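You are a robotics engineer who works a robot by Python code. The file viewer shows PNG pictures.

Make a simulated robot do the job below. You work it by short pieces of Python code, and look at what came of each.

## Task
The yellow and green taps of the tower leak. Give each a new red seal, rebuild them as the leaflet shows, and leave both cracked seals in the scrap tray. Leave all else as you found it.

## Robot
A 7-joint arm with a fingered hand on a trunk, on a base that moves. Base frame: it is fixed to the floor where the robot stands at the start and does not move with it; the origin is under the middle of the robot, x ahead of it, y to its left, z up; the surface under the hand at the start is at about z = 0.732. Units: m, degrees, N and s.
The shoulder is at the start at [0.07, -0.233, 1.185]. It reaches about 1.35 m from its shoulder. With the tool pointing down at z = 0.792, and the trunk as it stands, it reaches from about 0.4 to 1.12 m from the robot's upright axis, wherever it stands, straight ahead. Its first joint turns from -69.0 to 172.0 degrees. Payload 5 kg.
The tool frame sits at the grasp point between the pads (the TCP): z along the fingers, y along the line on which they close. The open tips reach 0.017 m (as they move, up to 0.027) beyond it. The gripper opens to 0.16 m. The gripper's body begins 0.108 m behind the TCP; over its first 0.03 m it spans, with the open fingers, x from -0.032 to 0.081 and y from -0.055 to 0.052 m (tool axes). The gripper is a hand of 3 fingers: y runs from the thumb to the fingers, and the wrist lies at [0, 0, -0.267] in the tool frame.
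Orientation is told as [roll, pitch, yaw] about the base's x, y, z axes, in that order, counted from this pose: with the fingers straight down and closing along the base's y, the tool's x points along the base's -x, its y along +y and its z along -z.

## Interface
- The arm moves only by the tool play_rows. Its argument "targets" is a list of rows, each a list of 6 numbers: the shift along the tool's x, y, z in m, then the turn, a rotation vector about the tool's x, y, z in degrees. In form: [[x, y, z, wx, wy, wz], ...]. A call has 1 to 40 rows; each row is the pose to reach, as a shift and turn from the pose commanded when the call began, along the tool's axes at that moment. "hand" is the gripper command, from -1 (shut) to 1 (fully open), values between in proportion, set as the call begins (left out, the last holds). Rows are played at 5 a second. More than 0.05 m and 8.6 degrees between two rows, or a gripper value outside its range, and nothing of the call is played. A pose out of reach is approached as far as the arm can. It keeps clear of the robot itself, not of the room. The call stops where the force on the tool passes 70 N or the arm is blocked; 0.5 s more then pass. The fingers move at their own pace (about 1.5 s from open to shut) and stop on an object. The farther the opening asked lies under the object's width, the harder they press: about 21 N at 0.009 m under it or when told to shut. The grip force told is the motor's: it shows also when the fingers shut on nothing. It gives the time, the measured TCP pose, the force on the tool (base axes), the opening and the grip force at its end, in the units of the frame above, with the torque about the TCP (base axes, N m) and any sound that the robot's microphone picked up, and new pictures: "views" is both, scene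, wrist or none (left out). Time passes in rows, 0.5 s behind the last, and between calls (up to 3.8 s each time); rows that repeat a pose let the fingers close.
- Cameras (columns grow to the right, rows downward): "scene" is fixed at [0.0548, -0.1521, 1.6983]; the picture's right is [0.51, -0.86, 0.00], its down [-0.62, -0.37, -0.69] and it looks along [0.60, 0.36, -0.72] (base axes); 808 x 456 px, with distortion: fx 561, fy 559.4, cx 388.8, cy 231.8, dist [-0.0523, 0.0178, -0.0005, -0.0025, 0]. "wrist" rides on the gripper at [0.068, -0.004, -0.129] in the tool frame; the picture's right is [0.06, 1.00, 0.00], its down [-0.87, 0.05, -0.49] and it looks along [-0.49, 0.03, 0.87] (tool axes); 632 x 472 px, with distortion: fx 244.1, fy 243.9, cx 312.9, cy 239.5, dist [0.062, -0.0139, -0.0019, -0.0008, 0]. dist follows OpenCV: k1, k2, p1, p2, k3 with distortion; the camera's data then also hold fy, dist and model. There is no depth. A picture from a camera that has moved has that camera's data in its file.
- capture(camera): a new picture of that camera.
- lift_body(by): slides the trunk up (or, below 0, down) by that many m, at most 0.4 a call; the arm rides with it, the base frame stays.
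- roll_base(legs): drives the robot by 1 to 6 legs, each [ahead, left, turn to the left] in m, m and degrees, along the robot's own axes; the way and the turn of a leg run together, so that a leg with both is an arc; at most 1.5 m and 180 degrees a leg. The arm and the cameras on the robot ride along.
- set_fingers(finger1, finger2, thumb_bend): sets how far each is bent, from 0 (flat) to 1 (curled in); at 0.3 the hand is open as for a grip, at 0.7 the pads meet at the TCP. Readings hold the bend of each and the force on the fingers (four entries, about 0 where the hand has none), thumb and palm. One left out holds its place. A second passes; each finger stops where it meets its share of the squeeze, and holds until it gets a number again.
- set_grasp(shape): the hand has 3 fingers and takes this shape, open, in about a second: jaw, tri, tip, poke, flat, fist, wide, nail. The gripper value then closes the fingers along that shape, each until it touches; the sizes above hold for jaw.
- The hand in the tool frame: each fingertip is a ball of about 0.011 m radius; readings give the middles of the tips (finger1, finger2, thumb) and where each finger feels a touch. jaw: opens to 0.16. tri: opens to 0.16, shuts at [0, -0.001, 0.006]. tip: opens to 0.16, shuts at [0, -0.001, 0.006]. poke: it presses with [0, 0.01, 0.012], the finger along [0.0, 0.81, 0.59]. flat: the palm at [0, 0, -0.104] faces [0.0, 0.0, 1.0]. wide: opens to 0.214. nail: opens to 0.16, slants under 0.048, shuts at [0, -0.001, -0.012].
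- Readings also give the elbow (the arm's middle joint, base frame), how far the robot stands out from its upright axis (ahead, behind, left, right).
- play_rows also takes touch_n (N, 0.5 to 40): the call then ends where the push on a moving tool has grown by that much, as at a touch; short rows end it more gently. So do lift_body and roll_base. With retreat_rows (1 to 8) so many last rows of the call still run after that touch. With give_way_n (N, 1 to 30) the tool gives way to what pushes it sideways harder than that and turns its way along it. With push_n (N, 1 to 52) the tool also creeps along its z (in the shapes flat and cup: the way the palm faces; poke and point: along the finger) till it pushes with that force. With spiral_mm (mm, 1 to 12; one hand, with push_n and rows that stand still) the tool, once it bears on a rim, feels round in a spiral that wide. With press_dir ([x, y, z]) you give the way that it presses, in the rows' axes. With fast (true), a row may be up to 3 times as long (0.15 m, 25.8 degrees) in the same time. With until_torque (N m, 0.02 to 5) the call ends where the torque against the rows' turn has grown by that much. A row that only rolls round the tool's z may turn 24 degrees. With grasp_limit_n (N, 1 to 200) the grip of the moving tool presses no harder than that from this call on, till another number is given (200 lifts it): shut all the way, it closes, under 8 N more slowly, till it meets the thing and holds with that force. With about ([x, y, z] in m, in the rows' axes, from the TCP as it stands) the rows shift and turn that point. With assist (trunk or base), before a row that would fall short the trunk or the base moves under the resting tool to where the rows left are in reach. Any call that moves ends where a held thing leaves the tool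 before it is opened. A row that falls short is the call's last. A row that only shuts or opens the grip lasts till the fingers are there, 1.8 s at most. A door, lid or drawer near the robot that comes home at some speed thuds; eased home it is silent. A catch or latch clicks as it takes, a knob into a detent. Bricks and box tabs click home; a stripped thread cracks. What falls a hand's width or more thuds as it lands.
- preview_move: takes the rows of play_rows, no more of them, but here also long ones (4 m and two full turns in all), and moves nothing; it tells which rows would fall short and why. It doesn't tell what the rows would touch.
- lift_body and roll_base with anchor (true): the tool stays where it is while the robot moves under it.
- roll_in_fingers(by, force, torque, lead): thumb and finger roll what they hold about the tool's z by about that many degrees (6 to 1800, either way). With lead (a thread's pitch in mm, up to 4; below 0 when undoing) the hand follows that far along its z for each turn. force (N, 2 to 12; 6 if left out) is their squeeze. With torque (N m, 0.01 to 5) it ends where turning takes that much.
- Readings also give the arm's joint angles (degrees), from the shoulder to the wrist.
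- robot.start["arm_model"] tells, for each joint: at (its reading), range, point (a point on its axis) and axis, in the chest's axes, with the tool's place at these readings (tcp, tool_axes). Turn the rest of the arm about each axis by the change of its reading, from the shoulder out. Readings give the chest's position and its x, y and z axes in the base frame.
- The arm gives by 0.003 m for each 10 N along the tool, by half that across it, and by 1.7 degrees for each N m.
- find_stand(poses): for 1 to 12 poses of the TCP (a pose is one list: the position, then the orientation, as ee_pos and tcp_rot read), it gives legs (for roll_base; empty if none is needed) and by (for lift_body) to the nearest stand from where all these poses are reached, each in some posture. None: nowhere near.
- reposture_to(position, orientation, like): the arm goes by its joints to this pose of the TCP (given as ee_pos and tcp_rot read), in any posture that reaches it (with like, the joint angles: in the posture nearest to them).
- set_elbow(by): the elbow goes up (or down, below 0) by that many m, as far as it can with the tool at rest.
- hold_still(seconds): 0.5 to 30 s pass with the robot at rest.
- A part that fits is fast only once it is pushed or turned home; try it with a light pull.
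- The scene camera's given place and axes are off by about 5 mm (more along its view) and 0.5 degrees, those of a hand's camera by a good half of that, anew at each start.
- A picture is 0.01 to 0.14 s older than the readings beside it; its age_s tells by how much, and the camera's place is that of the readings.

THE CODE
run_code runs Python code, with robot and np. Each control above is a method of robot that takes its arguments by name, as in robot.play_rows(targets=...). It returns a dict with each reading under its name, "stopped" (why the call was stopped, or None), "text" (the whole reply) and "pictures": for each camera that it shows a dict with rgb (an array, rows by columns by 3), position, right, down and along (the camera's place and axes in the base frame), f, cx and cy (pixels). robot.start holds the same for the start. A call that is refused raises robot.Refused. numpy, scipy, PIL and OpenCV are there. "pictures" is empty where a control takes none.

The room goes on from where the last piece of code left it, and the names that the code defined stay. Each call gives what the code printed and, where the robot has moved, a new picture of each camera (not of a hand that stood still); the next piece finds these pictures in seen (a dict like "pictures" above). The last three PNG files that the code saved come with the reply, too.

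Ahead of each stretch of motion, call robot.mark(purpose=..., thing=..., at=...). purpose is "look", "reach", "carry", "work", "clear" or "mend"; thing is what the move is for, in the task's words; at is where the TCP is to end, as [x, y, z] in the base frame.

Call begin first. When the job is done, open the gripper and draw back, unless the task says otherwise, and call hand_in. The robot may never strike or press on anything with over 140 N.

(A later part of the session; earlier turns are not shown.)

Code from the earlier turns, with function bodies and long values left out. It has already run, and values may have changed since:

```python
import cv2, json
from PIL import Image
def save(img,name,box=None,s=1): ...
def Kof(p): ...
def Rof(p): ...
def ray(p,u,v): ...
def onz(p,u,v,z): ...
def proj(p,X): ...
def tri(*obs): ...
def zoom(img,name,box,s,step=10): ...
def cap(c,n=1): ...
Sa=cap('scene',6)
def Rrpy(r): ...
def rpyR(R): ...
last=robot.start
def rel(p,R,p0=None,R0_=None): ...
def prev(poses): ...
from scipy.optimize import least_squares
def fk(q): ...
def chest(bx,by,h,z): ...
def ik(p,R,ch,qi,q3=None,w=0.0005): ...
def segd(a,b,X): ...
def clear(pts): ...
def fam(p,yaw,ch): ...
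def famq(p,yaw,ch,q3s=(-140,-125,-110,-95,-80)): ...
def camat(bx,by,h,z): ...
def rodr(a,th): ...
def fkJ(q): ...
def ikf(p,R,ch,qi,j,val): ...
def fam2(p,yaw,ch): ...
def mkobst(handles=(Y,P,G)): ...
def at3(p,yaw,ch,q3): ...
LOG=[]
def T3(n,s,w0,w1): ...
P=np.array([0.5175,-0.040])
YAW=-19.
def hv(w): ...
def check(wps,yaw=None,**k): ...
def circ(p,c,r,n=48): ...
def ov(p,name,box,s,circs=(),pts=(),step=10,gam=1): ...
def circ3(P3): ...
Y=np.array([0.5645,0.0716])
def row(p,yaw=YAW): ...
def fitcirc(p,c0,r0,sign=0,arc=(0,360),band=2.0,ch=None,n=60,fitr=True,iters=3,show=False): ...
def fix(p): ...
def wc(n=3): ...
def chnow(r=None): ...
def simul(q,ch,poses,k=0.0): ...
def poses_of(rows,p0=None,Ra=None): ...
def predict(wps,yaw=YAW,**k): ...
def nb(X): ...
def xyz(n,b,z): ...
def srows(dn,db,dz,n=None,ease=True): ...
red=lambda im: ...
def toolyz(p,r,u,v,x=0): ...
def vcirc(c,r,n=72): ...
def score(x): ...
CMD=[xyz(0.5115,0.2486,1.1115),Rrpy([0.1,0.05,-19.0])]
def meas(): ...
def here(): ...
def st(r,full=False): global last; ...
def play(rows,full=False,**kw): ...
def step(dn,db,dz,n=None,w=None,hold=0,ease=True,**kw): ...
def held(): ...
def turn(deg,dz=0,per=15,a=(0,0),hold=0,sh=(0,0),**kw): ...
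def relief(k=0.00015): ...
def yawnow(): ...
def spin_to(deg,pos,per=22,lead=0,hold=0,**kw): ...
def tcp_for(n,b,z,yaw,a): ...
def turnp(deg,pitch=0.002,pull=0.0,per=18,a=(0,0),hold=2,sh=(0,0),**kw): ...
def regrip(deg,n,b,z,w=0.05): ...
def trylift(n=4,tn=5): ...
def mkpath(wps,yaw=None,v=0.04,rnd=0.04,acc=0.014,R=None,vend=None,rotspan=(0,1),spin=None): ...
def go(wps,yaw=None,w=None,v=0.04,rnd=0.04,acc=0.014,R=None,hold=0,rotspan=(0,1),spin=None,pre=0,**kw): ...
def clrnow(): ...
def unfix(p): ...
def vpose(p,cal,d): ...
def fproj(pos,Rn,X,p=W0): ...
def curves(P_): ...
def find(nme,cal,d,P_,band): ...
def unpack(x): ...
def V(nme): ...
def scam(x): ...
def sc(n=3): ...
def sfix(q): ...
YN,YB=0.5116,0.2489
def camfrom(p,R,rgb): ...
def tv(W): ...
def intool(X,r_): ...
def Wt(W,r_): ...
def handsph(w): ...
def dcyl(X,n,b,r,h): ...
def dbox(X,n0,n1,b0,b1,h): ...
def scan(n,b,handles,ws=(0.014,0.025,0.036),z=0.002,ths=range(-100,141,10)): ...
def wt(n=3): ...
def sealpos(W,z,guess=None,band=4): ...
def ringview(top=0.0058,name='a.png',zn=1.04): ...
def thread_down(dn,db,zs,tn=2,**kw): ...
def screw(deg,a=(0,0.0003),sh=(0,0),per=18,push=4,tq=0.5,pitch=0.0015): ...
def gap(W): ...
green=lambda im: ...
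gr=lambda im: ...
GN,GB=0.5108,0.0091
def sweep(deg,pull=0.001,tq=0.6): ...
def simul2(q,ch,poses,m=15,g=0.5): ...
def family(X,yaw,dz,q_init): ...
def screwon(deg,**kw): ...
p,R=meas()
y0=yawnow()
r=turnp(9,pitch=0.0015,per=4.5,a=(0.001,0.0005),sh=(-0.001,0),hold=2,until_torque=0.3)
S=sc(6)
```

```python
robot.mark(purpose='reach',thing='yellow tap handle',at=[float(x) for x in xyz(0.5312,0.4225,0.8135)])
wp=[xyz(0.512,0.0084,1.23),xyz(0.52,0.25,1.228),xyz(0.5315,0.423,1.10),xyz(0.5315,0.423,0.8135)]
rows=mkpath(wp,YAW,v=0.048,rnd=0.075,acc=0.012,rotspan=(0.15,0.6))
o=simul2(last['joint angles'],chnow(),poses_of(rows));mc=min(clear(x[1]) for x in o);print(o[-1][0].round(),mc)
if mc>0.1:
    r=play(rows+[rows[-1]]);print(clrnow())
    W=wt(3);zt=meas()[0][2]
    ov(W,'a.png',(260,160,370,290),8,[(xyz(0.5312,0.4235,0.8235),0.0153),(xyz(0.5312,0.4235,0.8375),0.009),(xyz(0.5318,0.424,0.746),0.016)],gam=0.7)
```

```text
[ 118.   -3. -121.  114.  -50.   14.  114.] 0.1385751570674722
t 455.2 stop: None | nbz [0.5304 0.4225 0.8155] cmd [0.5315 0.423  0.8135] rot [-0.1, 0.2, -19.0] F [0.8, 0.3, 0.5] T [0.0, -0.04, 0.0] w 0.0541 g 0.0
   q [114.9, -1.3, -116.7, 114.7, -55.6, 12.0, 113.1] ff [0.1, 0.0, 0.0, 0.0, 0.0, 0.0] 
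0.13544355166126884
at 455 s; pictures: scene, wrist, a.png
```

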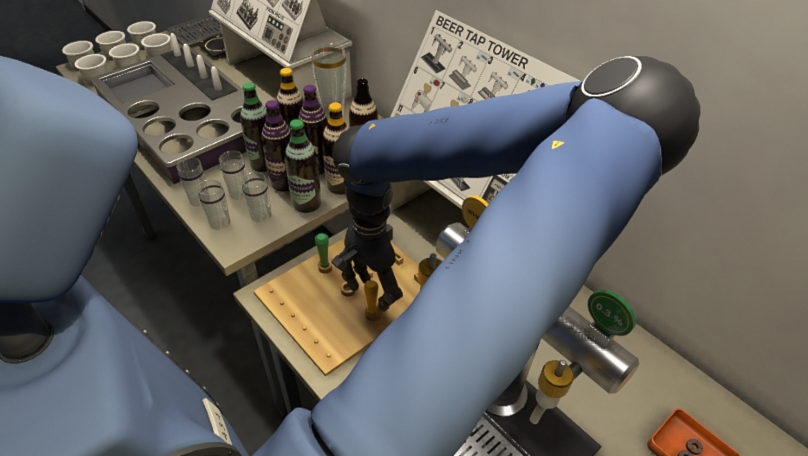

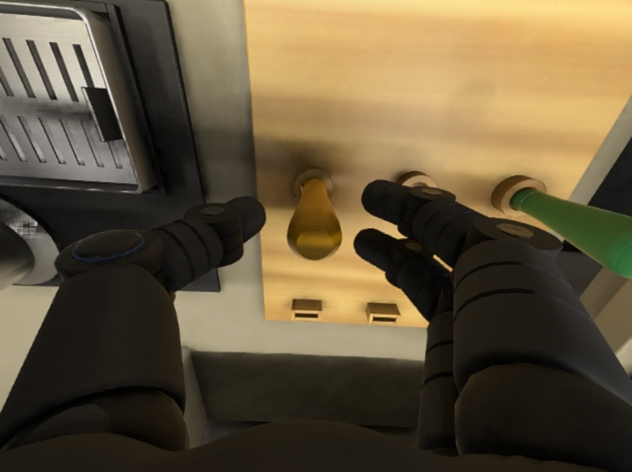

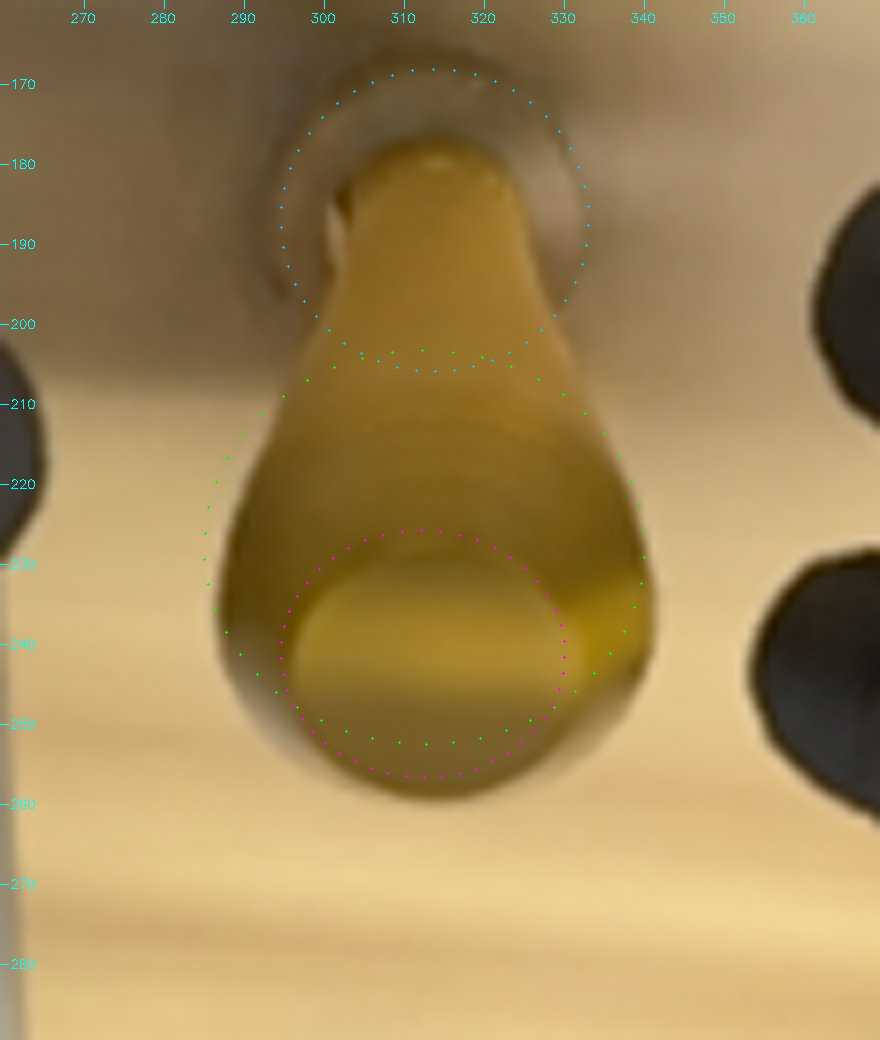

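```python
R=here()[1];s_=[*(R.T@xyz(0.0012,0.0,-0.001)),0,0,0]
r=play([s_]*8,hand=-1);held()
```

```text
t 457.3 stop: None | nbz [0.5312 0.4237 0.8142] cmd [0.5327 0.423  0.8125] rot [0.0, 0.1, -19.0] F [-0.1, 0.8, 0.2] T [0.02, -0.01, -0.01] w 0.017 g 10.6
   q [114.8, -1.3, -116.9, 114.5, -55.6, 11.8, 113.0] ff [1.8, 1.3, 0.0, 0.0, 3.5, 0.0] {'mean force': [0.04, -0.46, -0.01], 'touch': [[0.0092, 0.0124, 0.0068], [-0.0077, 0.0128, 0.0045], [-0.0001, -0.0111, 0.0047]]}
tips centre [-0.      0.0023] r 0.0116 nbz [0.5313 0.4259 0.8087] [[0.0155, 0.0187, 0.0069], [-0.015, 0.0192, 0.0072], [0.0006, -0.0203, 0.0051]] [[0.0092, 0.0124, 0.0068], [-0.0077, 0.0128, 0.0045], [-0.0001, -0.0111, 0.0047]]
at 457 s; pictures: scene, wrist
```

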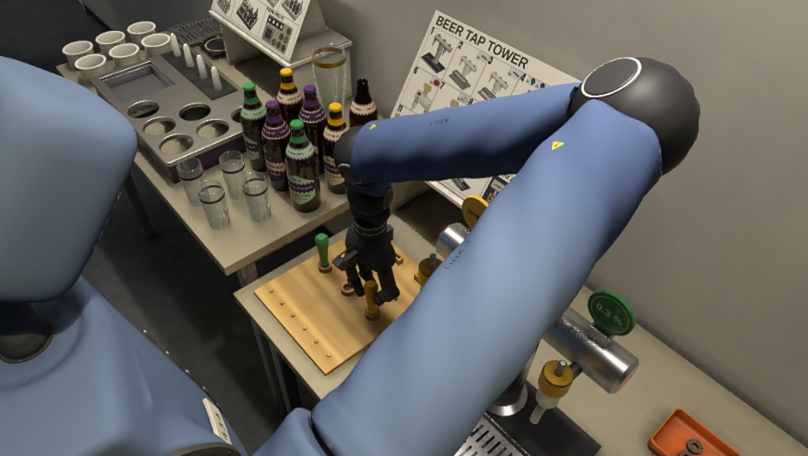

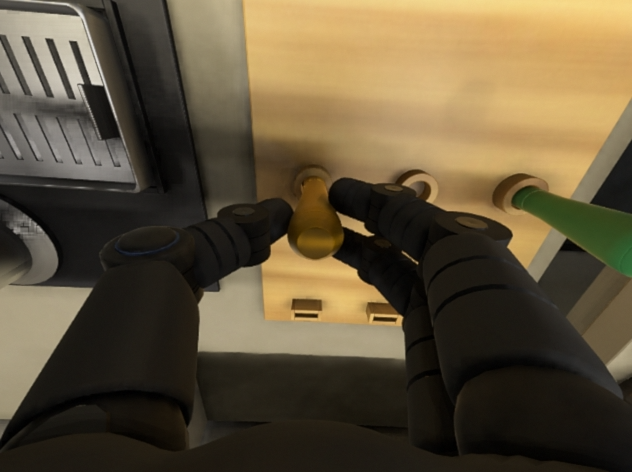

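```python
robot.mark(purpose='carry',thing='yellow tap handle',at=[float(x) for x in xyz(YN,YB-0.001,1.147)])
wp=[xyz(0.5322,0.423,1.17),xyz(YN+0.0005,YB-0.001,1.235),xyz(YN+0.0005,YB-0.001,1.180)]
rows=[[0]*6]+mkpath(wp,YAW,v=0.046,rnd=0.07,acc=0.011)
print([tuple(float(x) for x in nb(q[0]).round(3)) for q in poses_of(rows)])
r=play(rows+[rows[-1]]);held()
W=wt(3);p,R=meas();S=sc(3)
yl=lambda im:(im[...,0]-im[...,2])
fo=p+R@np.array([0,0.0015,0.082])
ov(W,'a.png',(280,145,350,215),13,[(fo,0.009),(xyz(YN,YB,1.062),0.0187),(xyz(YN,YB,1.088),0.005),(xyz(YN,YB,1.062),0.005)],gam=0.7)
ov(S,'b.png',(400,190,480,300),9,[(fo,0.009),(xyz(YN,YB,1.062),0.0187),(xyz(YN,YB,1.088),0.005)],gam=0.7)
```

```text
[(0.533, 0.423, 0.812), (0.533, 0.423, 0.82), (0.533, 0.423, 0.837), (0.533, 0.423, 0.865), (0.533, 0.423, 0.903), (0.532, 0.423, 0.946), (0.532, 0.423, 0.988), (0.532, 0.423, 1.031), (0.532, 0.423, 1.074), (0.532, 0.422, 1.117), (0.53, 0.408, 1.157), (0.527, 0.376, 1.185), (0.522, 0.337, 1.202), (0.518, 0.297, 1.217), (0.514, 0.261, 1.226), (0.512, 0.248, 1.205), (0.512, 0.248, 1.187), (0.512, 0.248, 1.18)]
t 461.6 stop: None | nbz [0.5109 0.2464 1.1804] cmd [0.5121 0.2479 1.18  ] rot [-0.1, 0.1, -19.0] F [-0.6, 0.5, 0.4] T [-0.03, 0.01, -0.03] w 0.017 g 14.7
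   q [143.4, 23.2, -106.0, 121.5, -68.4, 44.5, 99.4] ff [6.7, 8.0, 0.1, 0.0, 13.1, 0.0] {'touch': [[0.0104, 0.0125, 0.0043], [-0.0094, 0.0121, 0.0047], [-0.0003, -0.0101, 0.0047]]}
tips centre [0.0008 0.0022] r 0.0105 nbz [0.5101 0.2486 1.1749] [[0.0145, 0.0188, 0.0056], [-0.0146, 0.0172, 0.0064], [0.0006, -0.0193, 0.0041]] [[0.0104, 0.0125, 0.0043], [-0.0094, 0.0121, 0.0047], [-0.0003, -0.0101, 0.0047]]
at 462 s; pictures: scene, wrist, a.png, b.png
```

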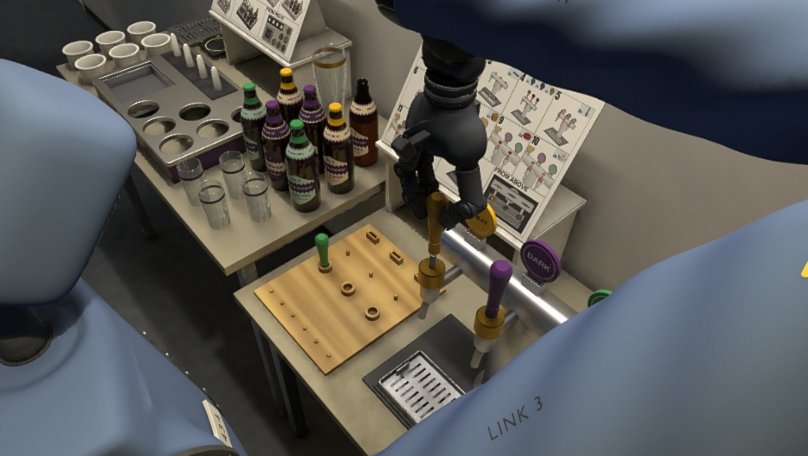

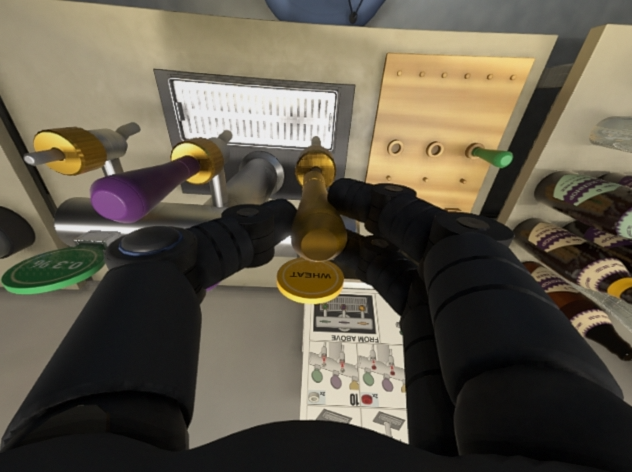

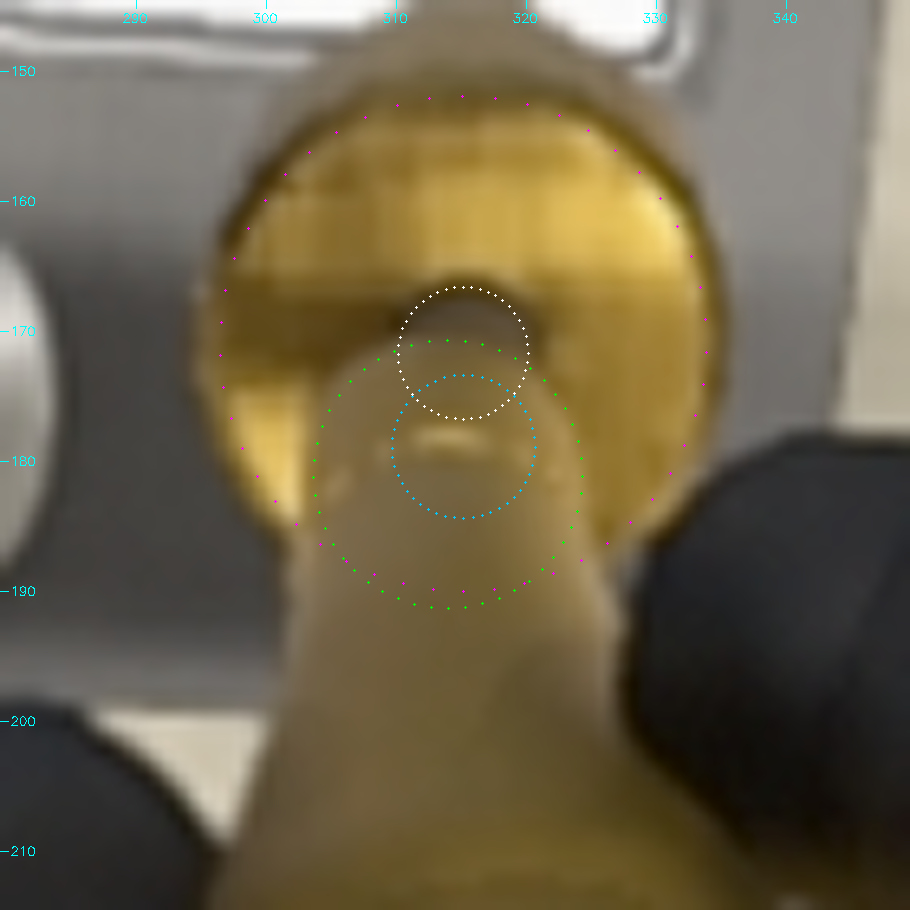

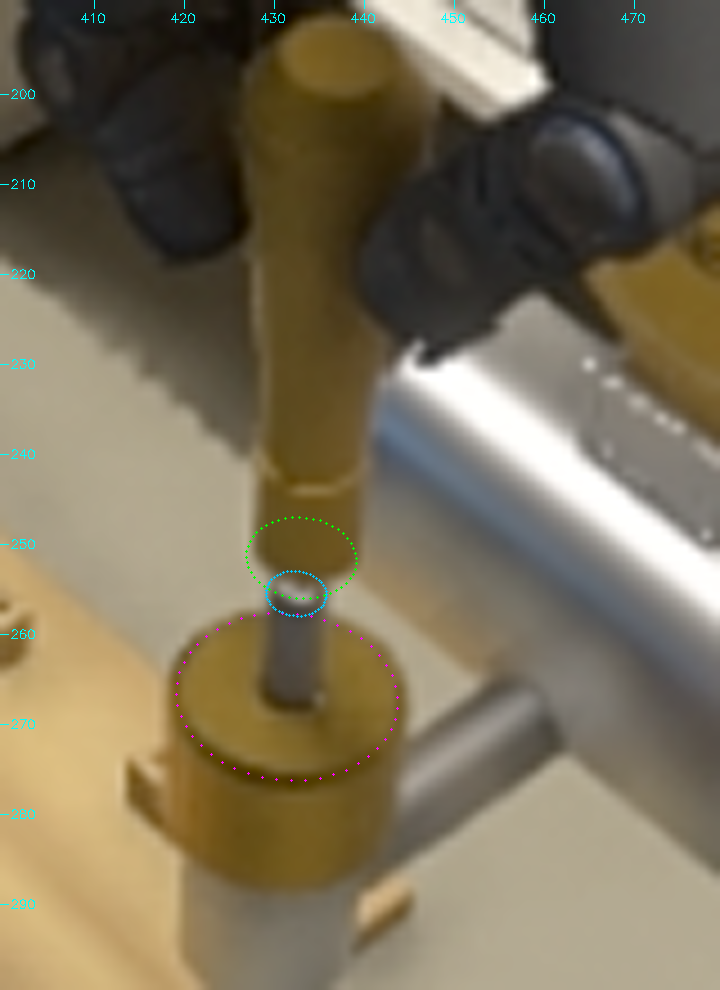

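```python
cw,_,e=fitcirc(W,fo,0.009,arc=(95,265),band=1.5,fitr=False);print(nb(cw),e)
cs_,_,e=fitcirc(S,fo+[0,0,0.004],0.009,arc=(130,290),band=2,fitr=False);print(nb(cs_),e)
uw=proj(W,cw)[0];us=proj(S,cs_)[0];print(uw,us)
def tri2(obs,X0):
    s=least_squares(lambda X:np.concatenate([proj(p_,X)[0]-u for p_,u in obs]),X0,x_scale=1e-3);return s.x,s.fun
X,f=tri2([(W,uw),(S,us)],fo);print('foot',nb(X),f,'below TCP',p[2]-X[2])
cb,_,e=fitcirc(W,xyz(YN,YB,1.062),0.0187,arc=(80,280),band=1.5,fitr=False);print('bonnet wrist',nb(cb),e)
cb2,_,e=fitcirc(S,xyz(YN,YB,1.062),0.0187,band=1.5,fitr=False);print('bonnet scene',nb(cb2),e)
Xb,f=tri2([(W,proj(W,cb)[0]),(S,proj(S,cb2)[0])],cb);print('bonnet',nb(Xb),f)
ov(W,'a.png',(280,145,350,215),13,[(X,0.009),(Xb,0.0187)],gam=0.7)
ov(S,'b.png',(410,225,460,285),16,[(X,0.009),(Xb,0.0187),(Xb+[0,0,0.026],0.005)],gam=0.7)
```

```text
[0.5104 0.2471 1.0984] 0.1954767577407171
[0.5104 0.2464 1.1024] 1.2619134101358198
[313.178  180.6994] [433.6266 250.3029]
foot [0.5095 0.2469 1.1023] [-0.2224  0.3076 -0.6457  0.1677] below TCP 0.0781251473021154
bonnet wrist [0.5116 0.249  1.062 ] 0.33570454435869784
bonnet scene [0.5132 0.25   1.062 ] 0.8755474177747498
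bonnet [0.5113 0.2489 1.0643] [-0.1425  0.1804 -0.3554  0.074 ]
at 462 s; pictures: a.png, b.png
```

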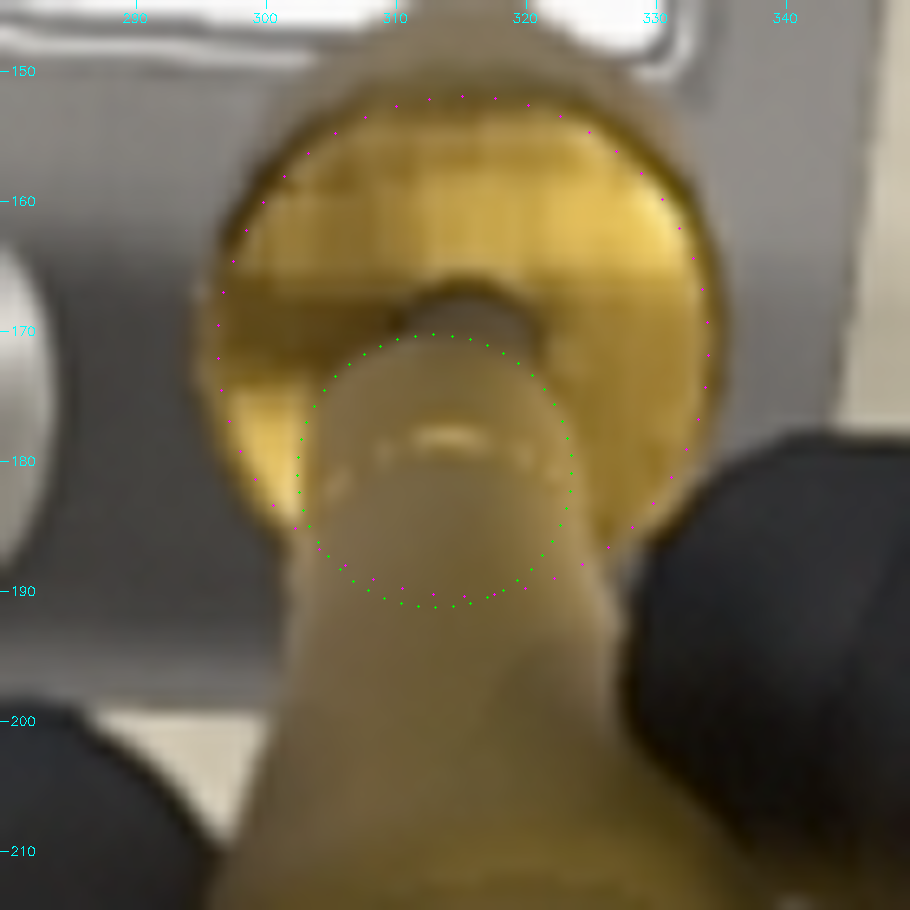

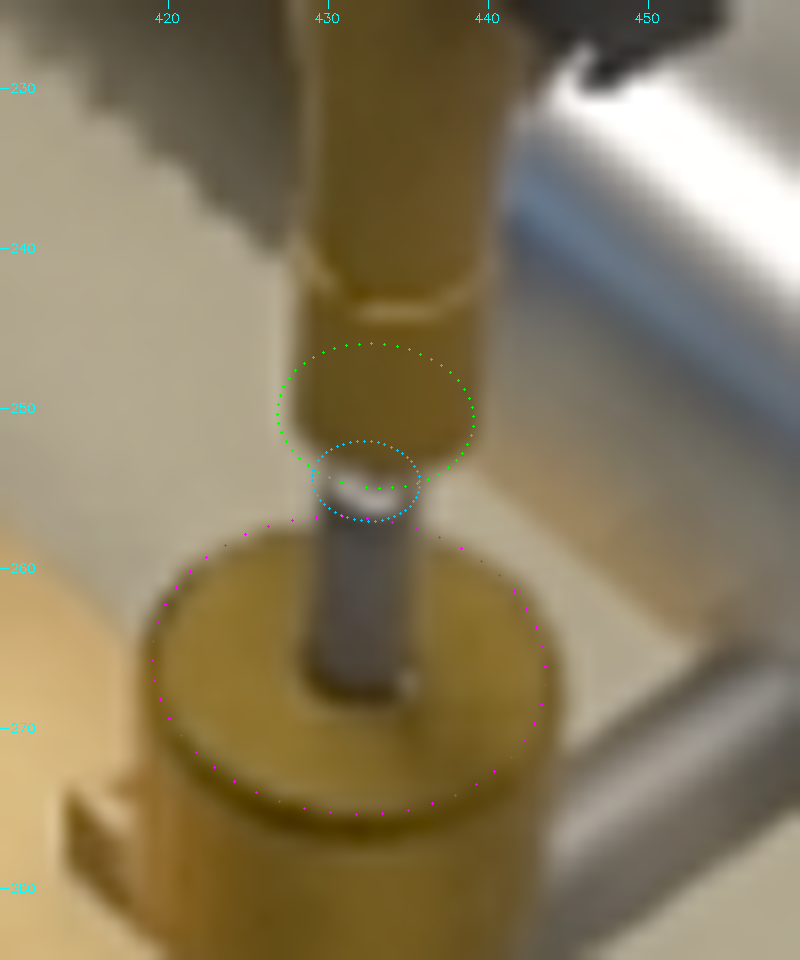

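```python
r=thread_down(0.001,0.0014,[0.002,0.005,0.008,0.011,0.013,0.015,0.017,0.019,0.022,0.025,0.028,0.030,0.032,0.034,0.036],tn=4)
print(r.get('heard'));held()
W=wt(3);p,R=meas();S=sc(3)
ov(W,'a.png',(280,145,350,215),11,[(xyz(YN,YB,1.063),0.0187),(xyz(YN,YB,p[2]-0.078),0.009)],gam=0.7)
ov(S,'b.png',(405,200,465,290),10,[(xyz(YN,YB,1.063),0.0187),(xyz(YN,YB,p[2]-0.078),0.009)],gam=0.7)
```

```text
t 464.9 stop: None | nbz [0.5131 0.2492 1.1452] cmd [0.5131 0.2493 1.144 ] rot [-0.1, 0.1, -19.0] F [-0.2, -0.2, 0.5] T [-0.02, -0.01, 0.01] w 0.017 g 14.6
   q [140.9, 22.9, -106.5, 123.4, -66.8, 41.0, 101.6] ff [6.1, 8.4, 0.0, 0.0, 12.6, 0.0] {'touch': [[0.0088, 0.0117, 0.0046], [-0.0103, 0.0118, 0.0044], [-0.0004, -0.0111, 0.0041]]}
None
tips centre [0.0008 0.0018] r 0.0108 nbz [0.5123 0.251  1.1397] [[0.0145, 0.0188, 0.0056], [-0.0146, 0.0172, 0.0064], [-0.0003, -0.0199, 0.0052]] [[0.0088, 0.0117, 0.0046], [-0.0103, 0.0118, 0.0044], [-0.0004, -0.0111, 0.0041]]
at 465 s; pictures: scene, wrist, a.png, b.png
```

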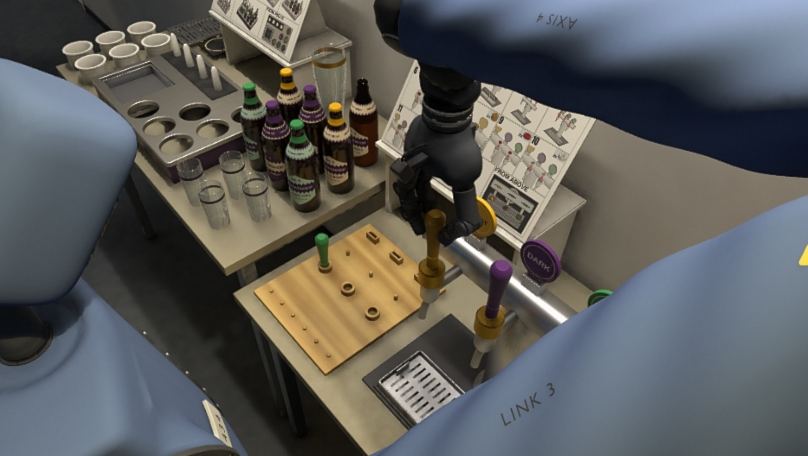

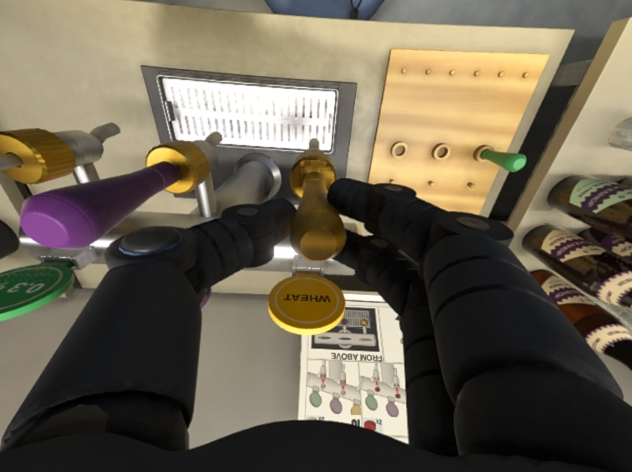

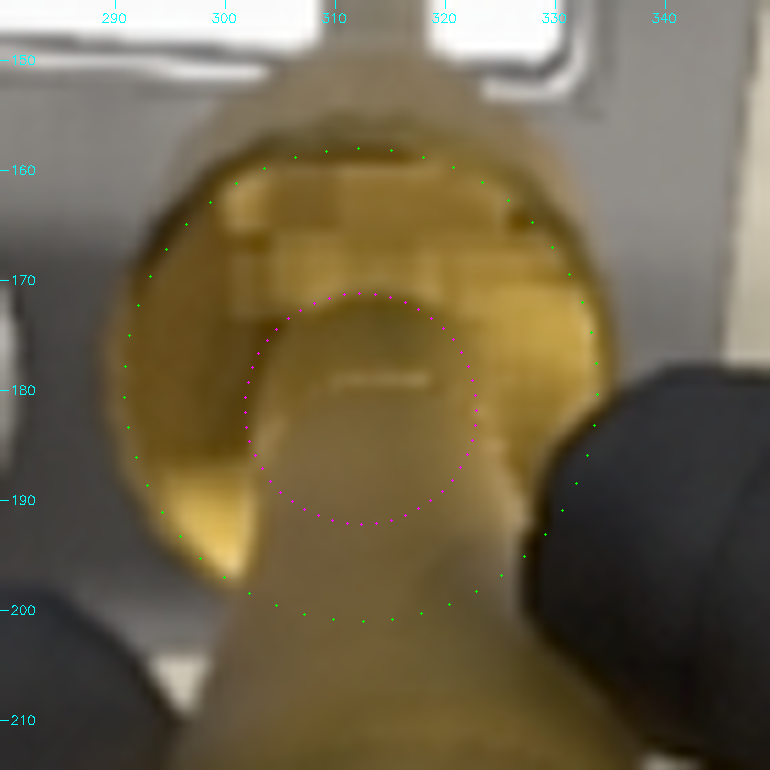

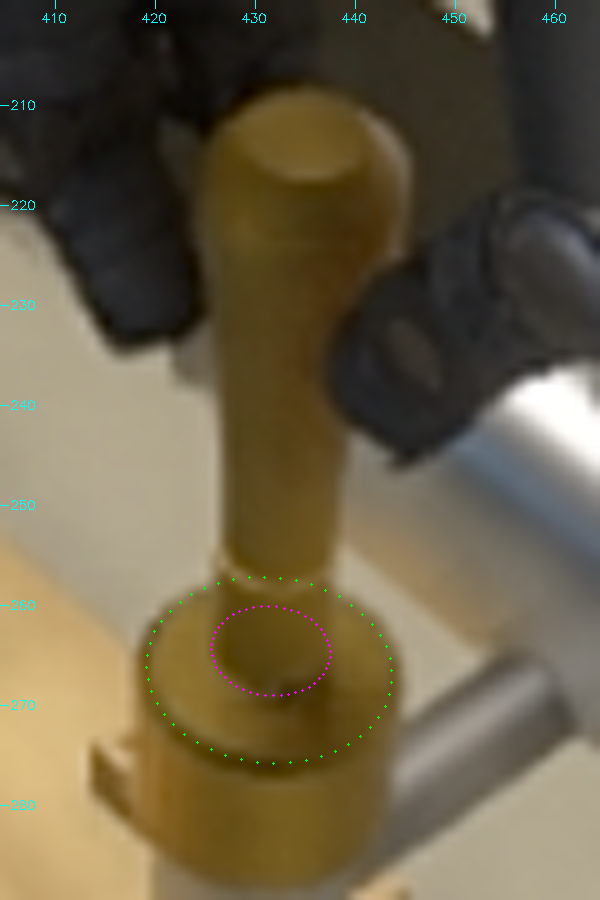

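```python
robot.mark(purpose='work',thing='yellow tap handle',at=[float(x) for x in xyz(YN,YB,1.141)])
r=thread_down(-0.0005,-0.0005,[0.001,0.002,0.003,0.004,0.005,0.006,0.007,0.008,0.009,0.010],tn=12)
print(r.get('heard'));held()
W=wt(3);p,R=meas();S=sc(4)
ov(W,'a.png',(275,145,355,275),7,[(xyz(YN,YB,1.063),0.0187)],gam=0.7)
ov(S,'b.png',(405,200,465,290),10,[(xyz(YN,YB,1.063),0.0187)],[xyz(YN,YB,1.171)],gam=0.7)
ov(dict(S,rgb=Sa['rgb'] if isinstance(Sa,dict) else Sa),'c.png',(405,200,465,290),10,[(xyz(YN,YB,1.063),0.0187)],[xyz(YN,YB,1.171)],gam=0.7)
```

```text
t 466.6 stop: stopped in row 6: the force on the tool changed by as much as was asked; the commanded pose now lies on the row's line, as far along as the tool got | nbz [0.5118 0.2479 1.1449] cmd [0.513  0.2492 1.1437] rot [0.0, 0.1, -19.0] F [0.8, 0.4, 2.2] T [0.0, 0.02, 0.0] w 0.0174 g 20.8
   q [140.8, 23.1, -106.4, 123.5, -66.9, 40.9, 101.5] ff [9.4, 11.0, 0.1, 0.0, 18.6, 0.1] {'touch': [[0.0095, 0.0124, 0.0053], [-0.0104, 0.0114, 0.0047], [-0.0003, -0.0108, 0.0034]], 'heard': 'snap'}
snap
tips centre [0.0008 0.0028] r 0.0102 nbz [0.511  0.2507 1.1394] [[0.015, 0.0185, 0.0049], [-0.0149, 0.0171, 0.0055], [0.0002, -0.0184, 0.0037]] [[0.0095, 0.0124, 0.0053], [-0.0104, 0.0114, 0.0047], [-0.0003, -0.0108, 0.0034]]
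at 467 s; pictures: scene, wrist, a.png, b.png, c.png
```

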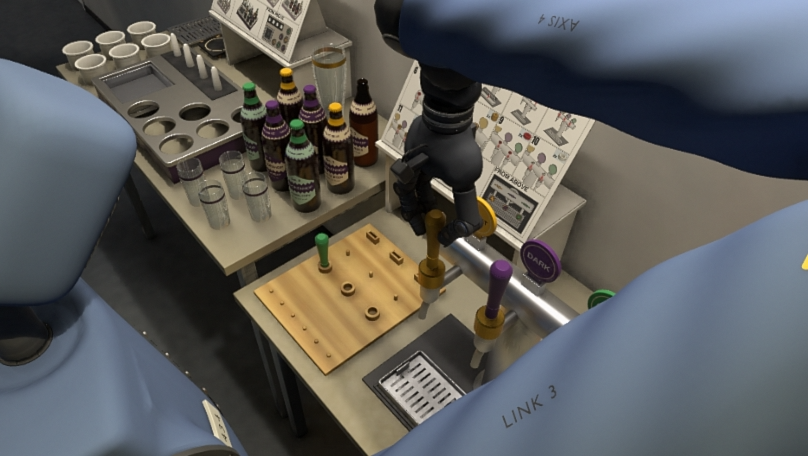

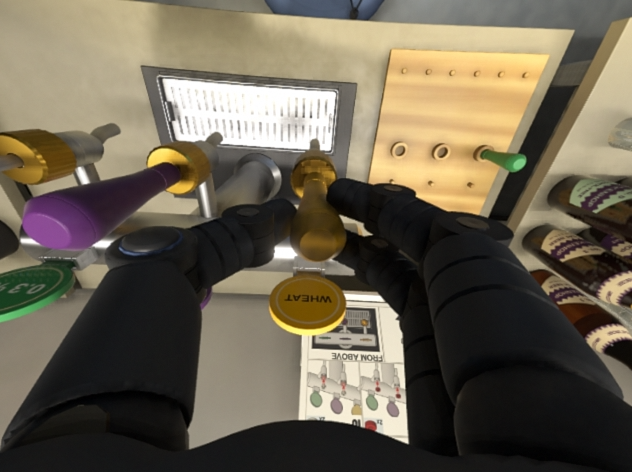

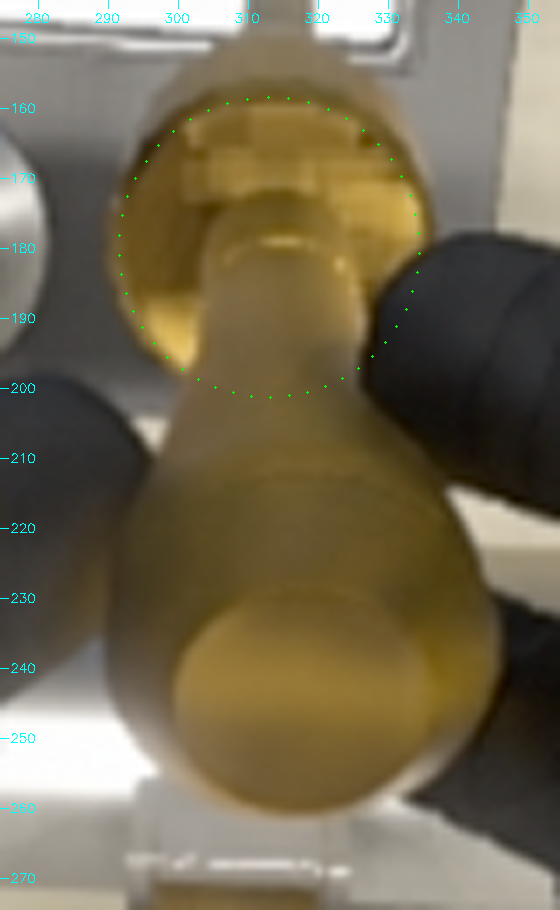

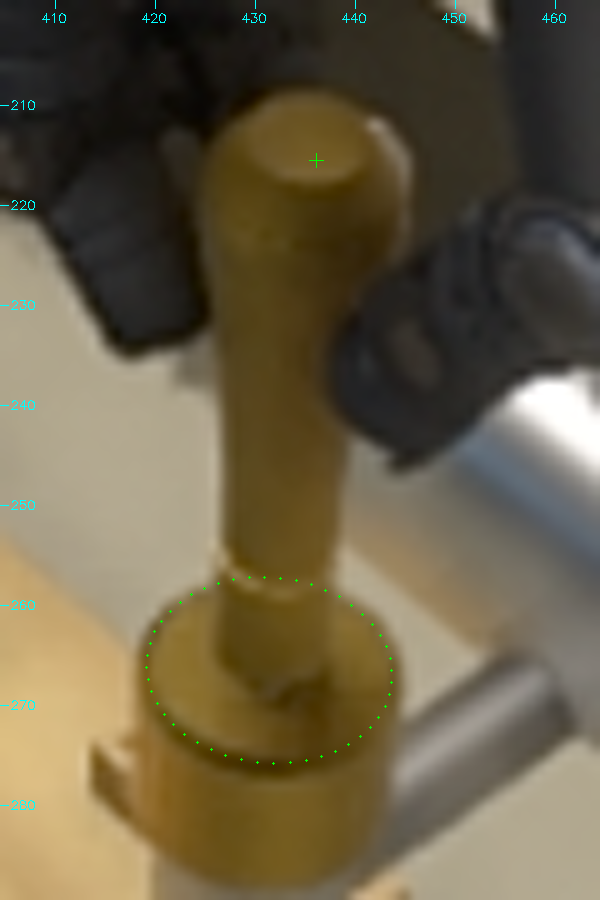

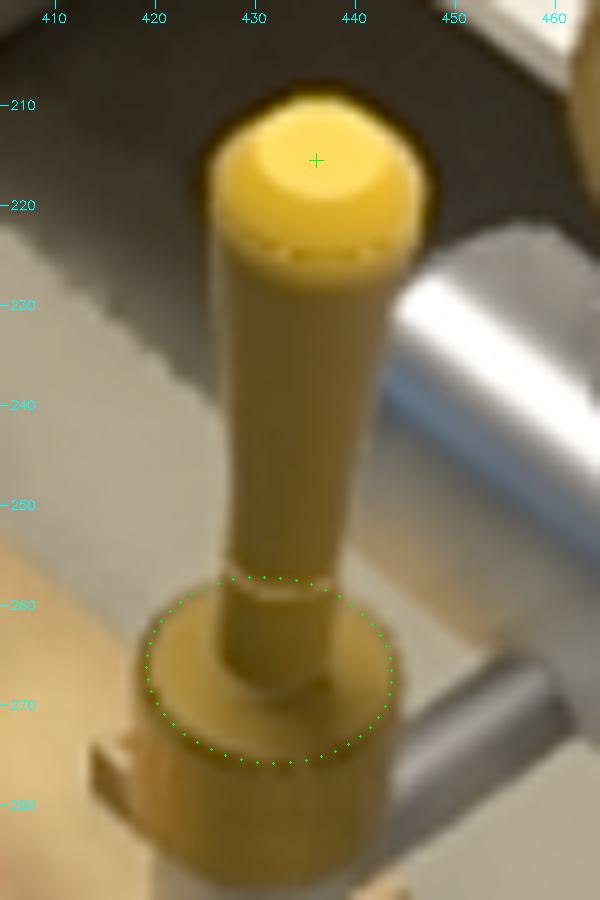

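```python
S=sc(8);A0=(Sa['rgb'] if isinstance(Sa,dict) else Sa).astype(float);A1=S['rgb'].astype(float)
def enh(im,box,s=18,lo=30,hi=150):
    x0,y0,x1,y1=box;c=np.clip((im[y0:y1,x0:x1]-lo)/(hi-lo),0,1)*255
    return cv2.resize(c.astype(np.uint8),None,fx=s,fy=s,interpolation=cv2.INTER_CUBIC)
box=(416,248,448,282)
Image.fromarray(np.hstack([enh(A0,box,16),enh(A1,box,16)])).save('a.png')
for x in (431,433): print(np.round(A0[254:272,x].mean(-1)).astype(int),'\n',np.round(A1[254:272,x].mean(-1)).astype(int))
```

```text
[41 40 40 39 57 76 43 40 40 40 38 36 35 34 34 45 40 49] 
 [40 41 40 40 54 50 40 40 38 38 36 34 32 32 32 34 31 40]
[42 42 42 41 55 74 45 42 44 43 41 40 39 38 38 37 30 39] 
 [43 43 43 43 52 63 44 42 41 40 38 36 35 36 32 21 21 30]
at 467 s; pictures: a.png
```

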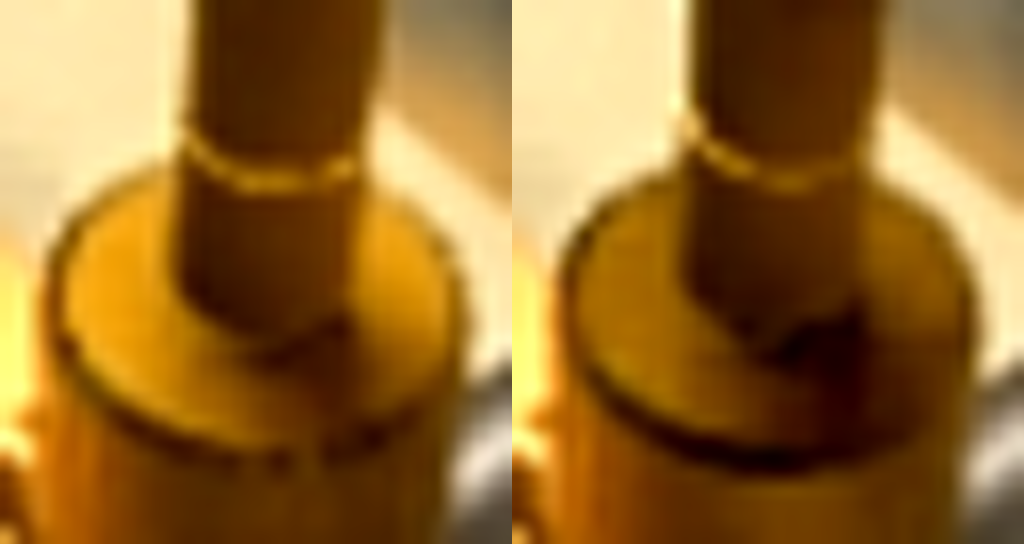

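```python
r=play([[0,0,-0.0012,0,0,0]]+[[0,0,-0.0026,0,0,0]]*3);print(r.get('heard'),r.get('mean force'))
```

```text
t 467.5 stop: None | nbz [0.513  0.2483 1.1456] cmd [0.513  0.2492 1.1463] rot [-0.1, 0.2, -19.0] F [-0.6, -0.3, -5.1] T [-0.02, 0.04, 0.03] w 0.0157 g 21.2
   q [140.8, 23.0, -106.3, 123.4, -67.0, 41.1, 101.5] ff [8.9, 10.4, 0.0, 0.1, 17.1, 0.0] {'mean force': [-0.29, -0.33, -4.04], 'touch': [[0.0094, 0.012, 0.0055], [-0.0095, 0.0123, 0.0049], [0.0001, -0.0107, 0.0041]]}
None [-0.29, -0.33, -4.04]
at 468 s; pictures: scene, wrist
```

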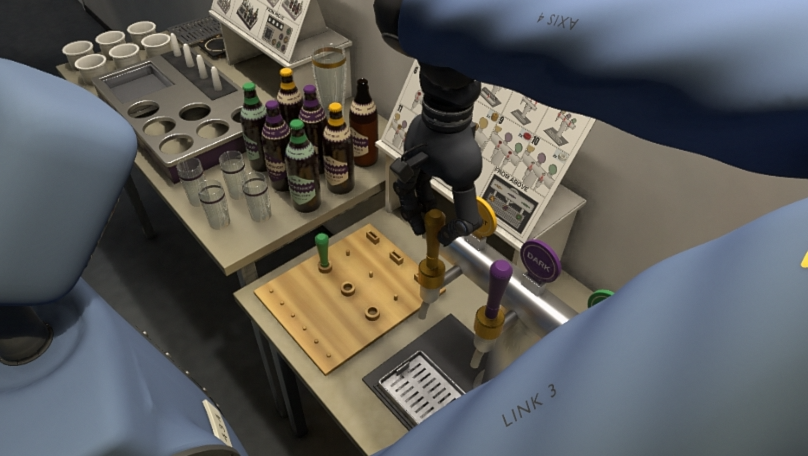

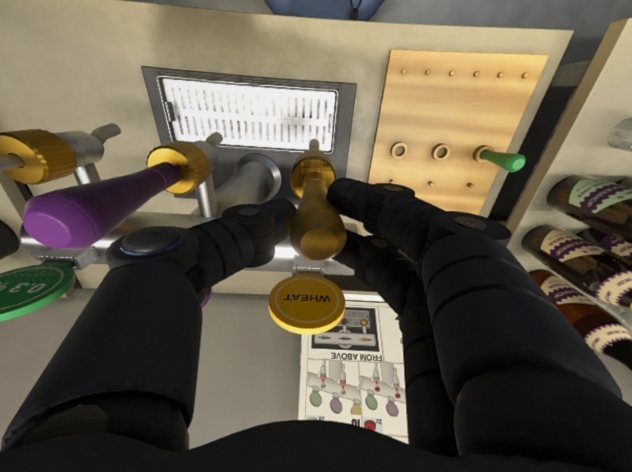

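```python
obst=mkobst((Y,P))
robot.mark(purpose='clear',thing='yellow tap handle',at=[float(x) for x in xyz(YN,YB,1.22)])
r=play([[0]*6]*2,hand=hv(0.054));print(r.get('heard'))
robot.mark(purpose='reach',thing='green tap handle',at=[float(x) for x in xyz(0.532,0.593,0.8135)])
wp=[xyz(0.513,0.249,1.245),xyz(0.52,0.40,1.225),xyz(0.5325,0.5935,1.02),xyz(0.5325,0.5935,0.8125)]
rows=mkpath(wp,YAW,v=0.048,rnd=0.07,acc=0.012)
print([tuple(float(x) for x in nb(q[0]).round(3)) for q in poses_of(rows)])
o=simul2(last['joint angles'],chnow(),poses_of(rows));mc=min(clear(x[1]) for x in o);print(o[-1][0].round(),mc)
if mc>0.11:
    r=play(rows+[rows[-1]]);print(clrnow())
    W=wt(3);zt=meas()[0][2]
    ov(W,'a.png',(260,160,370,290),8,[(xyz(0.5318,0.5945,0.8235),0.0153),(xyz(0.5318,0.5945,0.8375),0.009),(xyz(0.5318,0.5945,0.746),0.016)],gam=0.7)
```

```text
t 469.5 stop: None | nbz [0.5127 0.2484 1.1455] cmd [0.513  0.2492 1.1463] rot [0.0, 0.1, -19.0] F [0.5, -0.1, -0.8] T [-0.02, -0.01, -0.01] w 0.0535 g 0.2
   q [140.8, 23.0, -106.2, 123.5, -67.0, 41.0, 101.6] ff [0.0, 0.0, 0.1, 0.0, 0.0, 0.0] {'mean force': [-0.07, -0.1, -0.09]}
None
[(0.513, 0.249, 1.154), (0.513, 0.249, 1.174), (0.513, 0.251, 1.204), (0.514, 0.276, 1.235), (0.516, 0.322, 1.235), (0.518, 0.366, 1.226), (0.521, 0.408, 1.207), (0.523, 0.443, 1.179), (0.525, 0.475, 1.146), (0.527, 0.506, 1.113), (0.529, 0.537, 1.08), (0.531, 0.566, 1.045), (0.532, 0.586, 1.003), (0.532, 0.593, 0.959), (0.532, 0.594, 0.913), (0.532, 0.594, 0.871), (0.532, 0.594, 0.84), (0.532, 0.594, 0.82), (0.532, 0.594, 0.812)]
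[ 112.  -17. -113.   95.  -58.   18.  112.] 0.1605013765251097
t 474.4 stop: None | nbz [0.5322 0.5916 0.8133] cmd [0.5325 0.5935 0.8125] rot [-0.1, 0.1, -19.0] F [0.1, 0.0, -0.2] T [0.0, 0.02, 0.02] w 0.0538 g 0.1
   q [114.7, -17.3, -115.0, 97.0, -55.1, 19.5, 114.5] ff [0.0, 0.0, 0.0, 0.1, 0.0, 0.1] 
0.17502826543276445
at 474 s; pictures: scene, wrist, a.png
```

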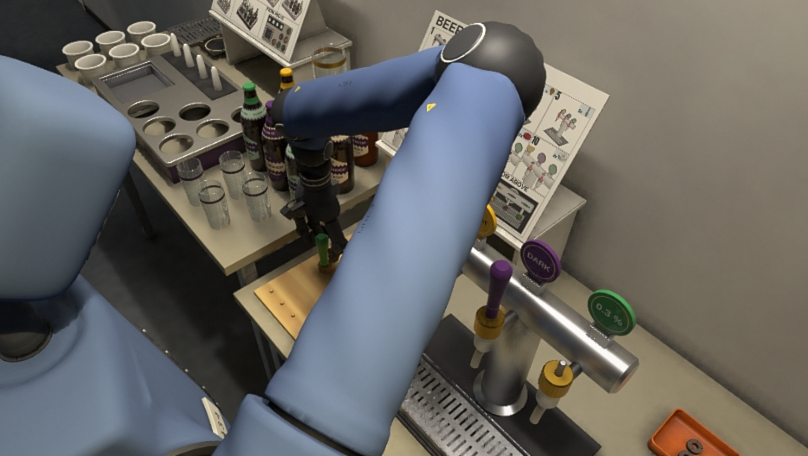

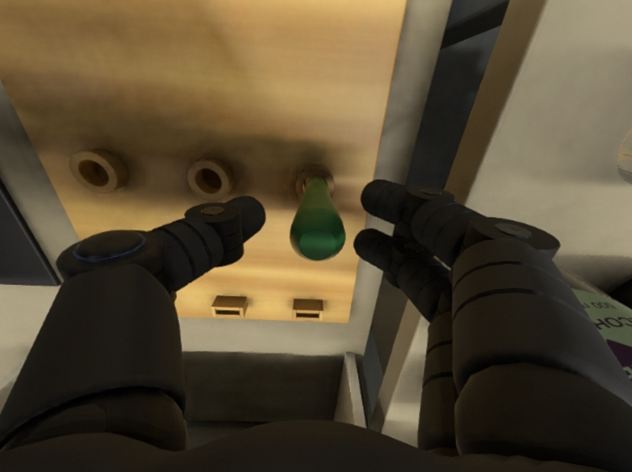

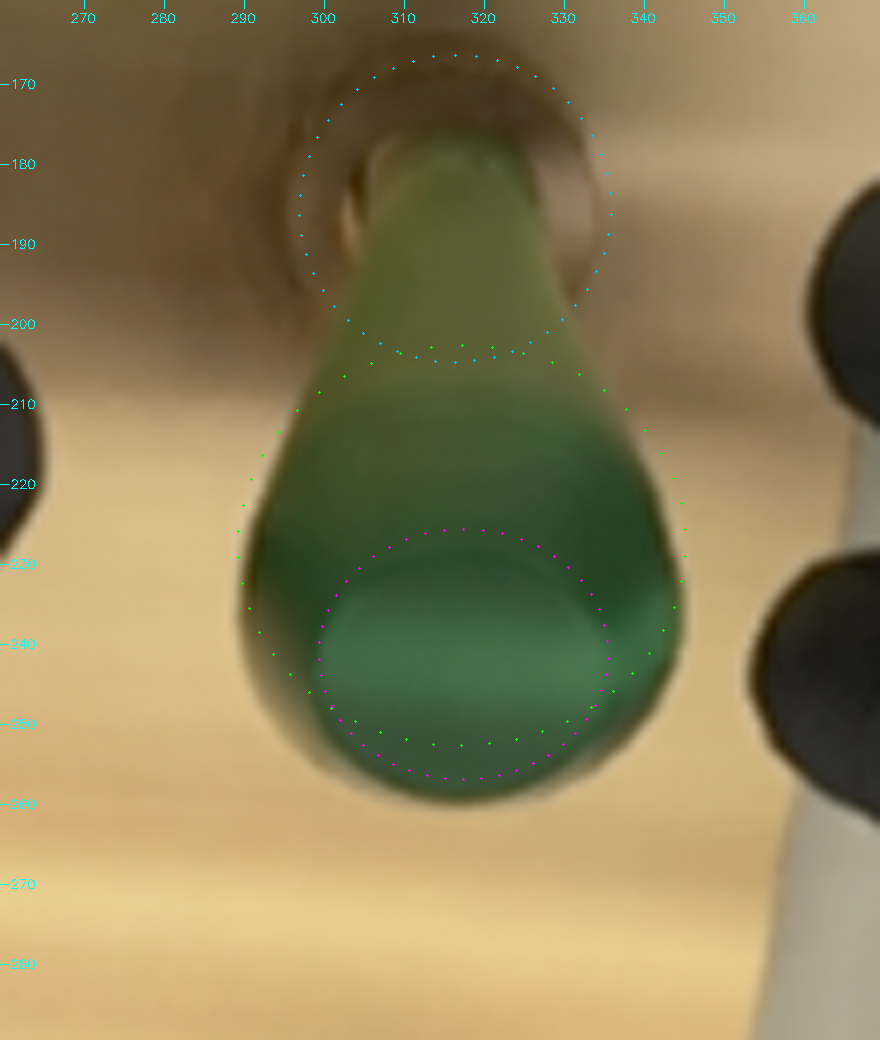

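```python
r=play([[0]*6]*3,hand=-1);held()
robot.mark(purpose='carry',thing='green tap handle',at=[float(x) for x in xyz(GN,GB-0.001,1.145)])
wp=[xyz(0.5325,0.5935,1.06),xyz(0.522,0.39,1.29),xyz(GN+0.001,GB-0.001,1.293),xyz(GN+0.001,GB-0.001,1.180)]
rows=mkpath(wp,YAW,v=0.047,rnd=0.065,acc=0.011)
print([tuple(float(x) for x in nb(q[0]).round(3)) for q in poses_of(rows)])
print(robot.preview_move(targets=rows)['text'])
```

```text
t 476.8 stop: None | nbz [0.5332 0.5932 0.8127] cmd [0.5325 0.5935 0.8125] rot [-0.1, 0.1, -19.0] F [-1.0, -0.2, 0.2] T [-0.02, -0.02, 0.02] w 0.0156 g 14.5
   q [114.7, -17.3, -115.1, 97.0, -55.0, 19.4, 114.5] ff [6.1, 6.3, 0.0, 0.0, 13.8, 0.0] {'mean force': [-0.12, -0.04, -0.07], 'touch': [[0.0082, 0.0152, 0.0054], [-0.0099, 0.0153, 0.0049], [-0.0013, -0.0068, 0.004]]}
tips centre [0.0002 0.0056] r 0.0105 nbz [0.533  0.5988 0.8072] [[0.0155, 0.0208, 0.0057], [-0.015, 0.0209, 0.0058], [-0.0003, -0.0159, 0.0052]] [[0.0082, 0.0152, 0.0054], [-0.0099, 0.0153, 0.0049], [-0.0013, -0.0068, 0.004]]
[(0.532, 0.594, 0.82), (0.532, 0.594, 0.838), (0.532, 0.594, 0.867), (0.532, 0.594, 0.907), (0.532, 0.594, 0.952), (0.532, 0.593, 0.998), (0.532, 0.587, 1.043), (0.531, 0.568, 1.085), (0.53, 0.54, 1.121), (0.528, 0.509, 1.155), (0.527, 0.479, 1.189), (0.525, 0.449, 1.223), (0.524, 0.418, 1.257), (0.522, 0.379, 1.28), (0.52, 0.334, 1.29), (0.519, 0.288, 1.291), (0.518, 0.243, 1.291), (0.517, 0.197, 1.292), (0.516, 0.151, 1.292), (0.514, 0.106, 1.292), (0.513, 0.06, 1.292), (0.512, 0.02, 1.272), (0.512, 0.008, 1.235), (0.512, 0.008, 1.206), (0.512, 0.008, 1.188), (0.512, 0.008, 1.18)]
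every row is in reach
fingertips at the last pose, as now bent (base frame): [[0.478, -0.132, 1.175], [0.506, -0.141, 1.175], [0.48, -0.172, 1.176]]
at 477 s; pictures: scene, wrist
```

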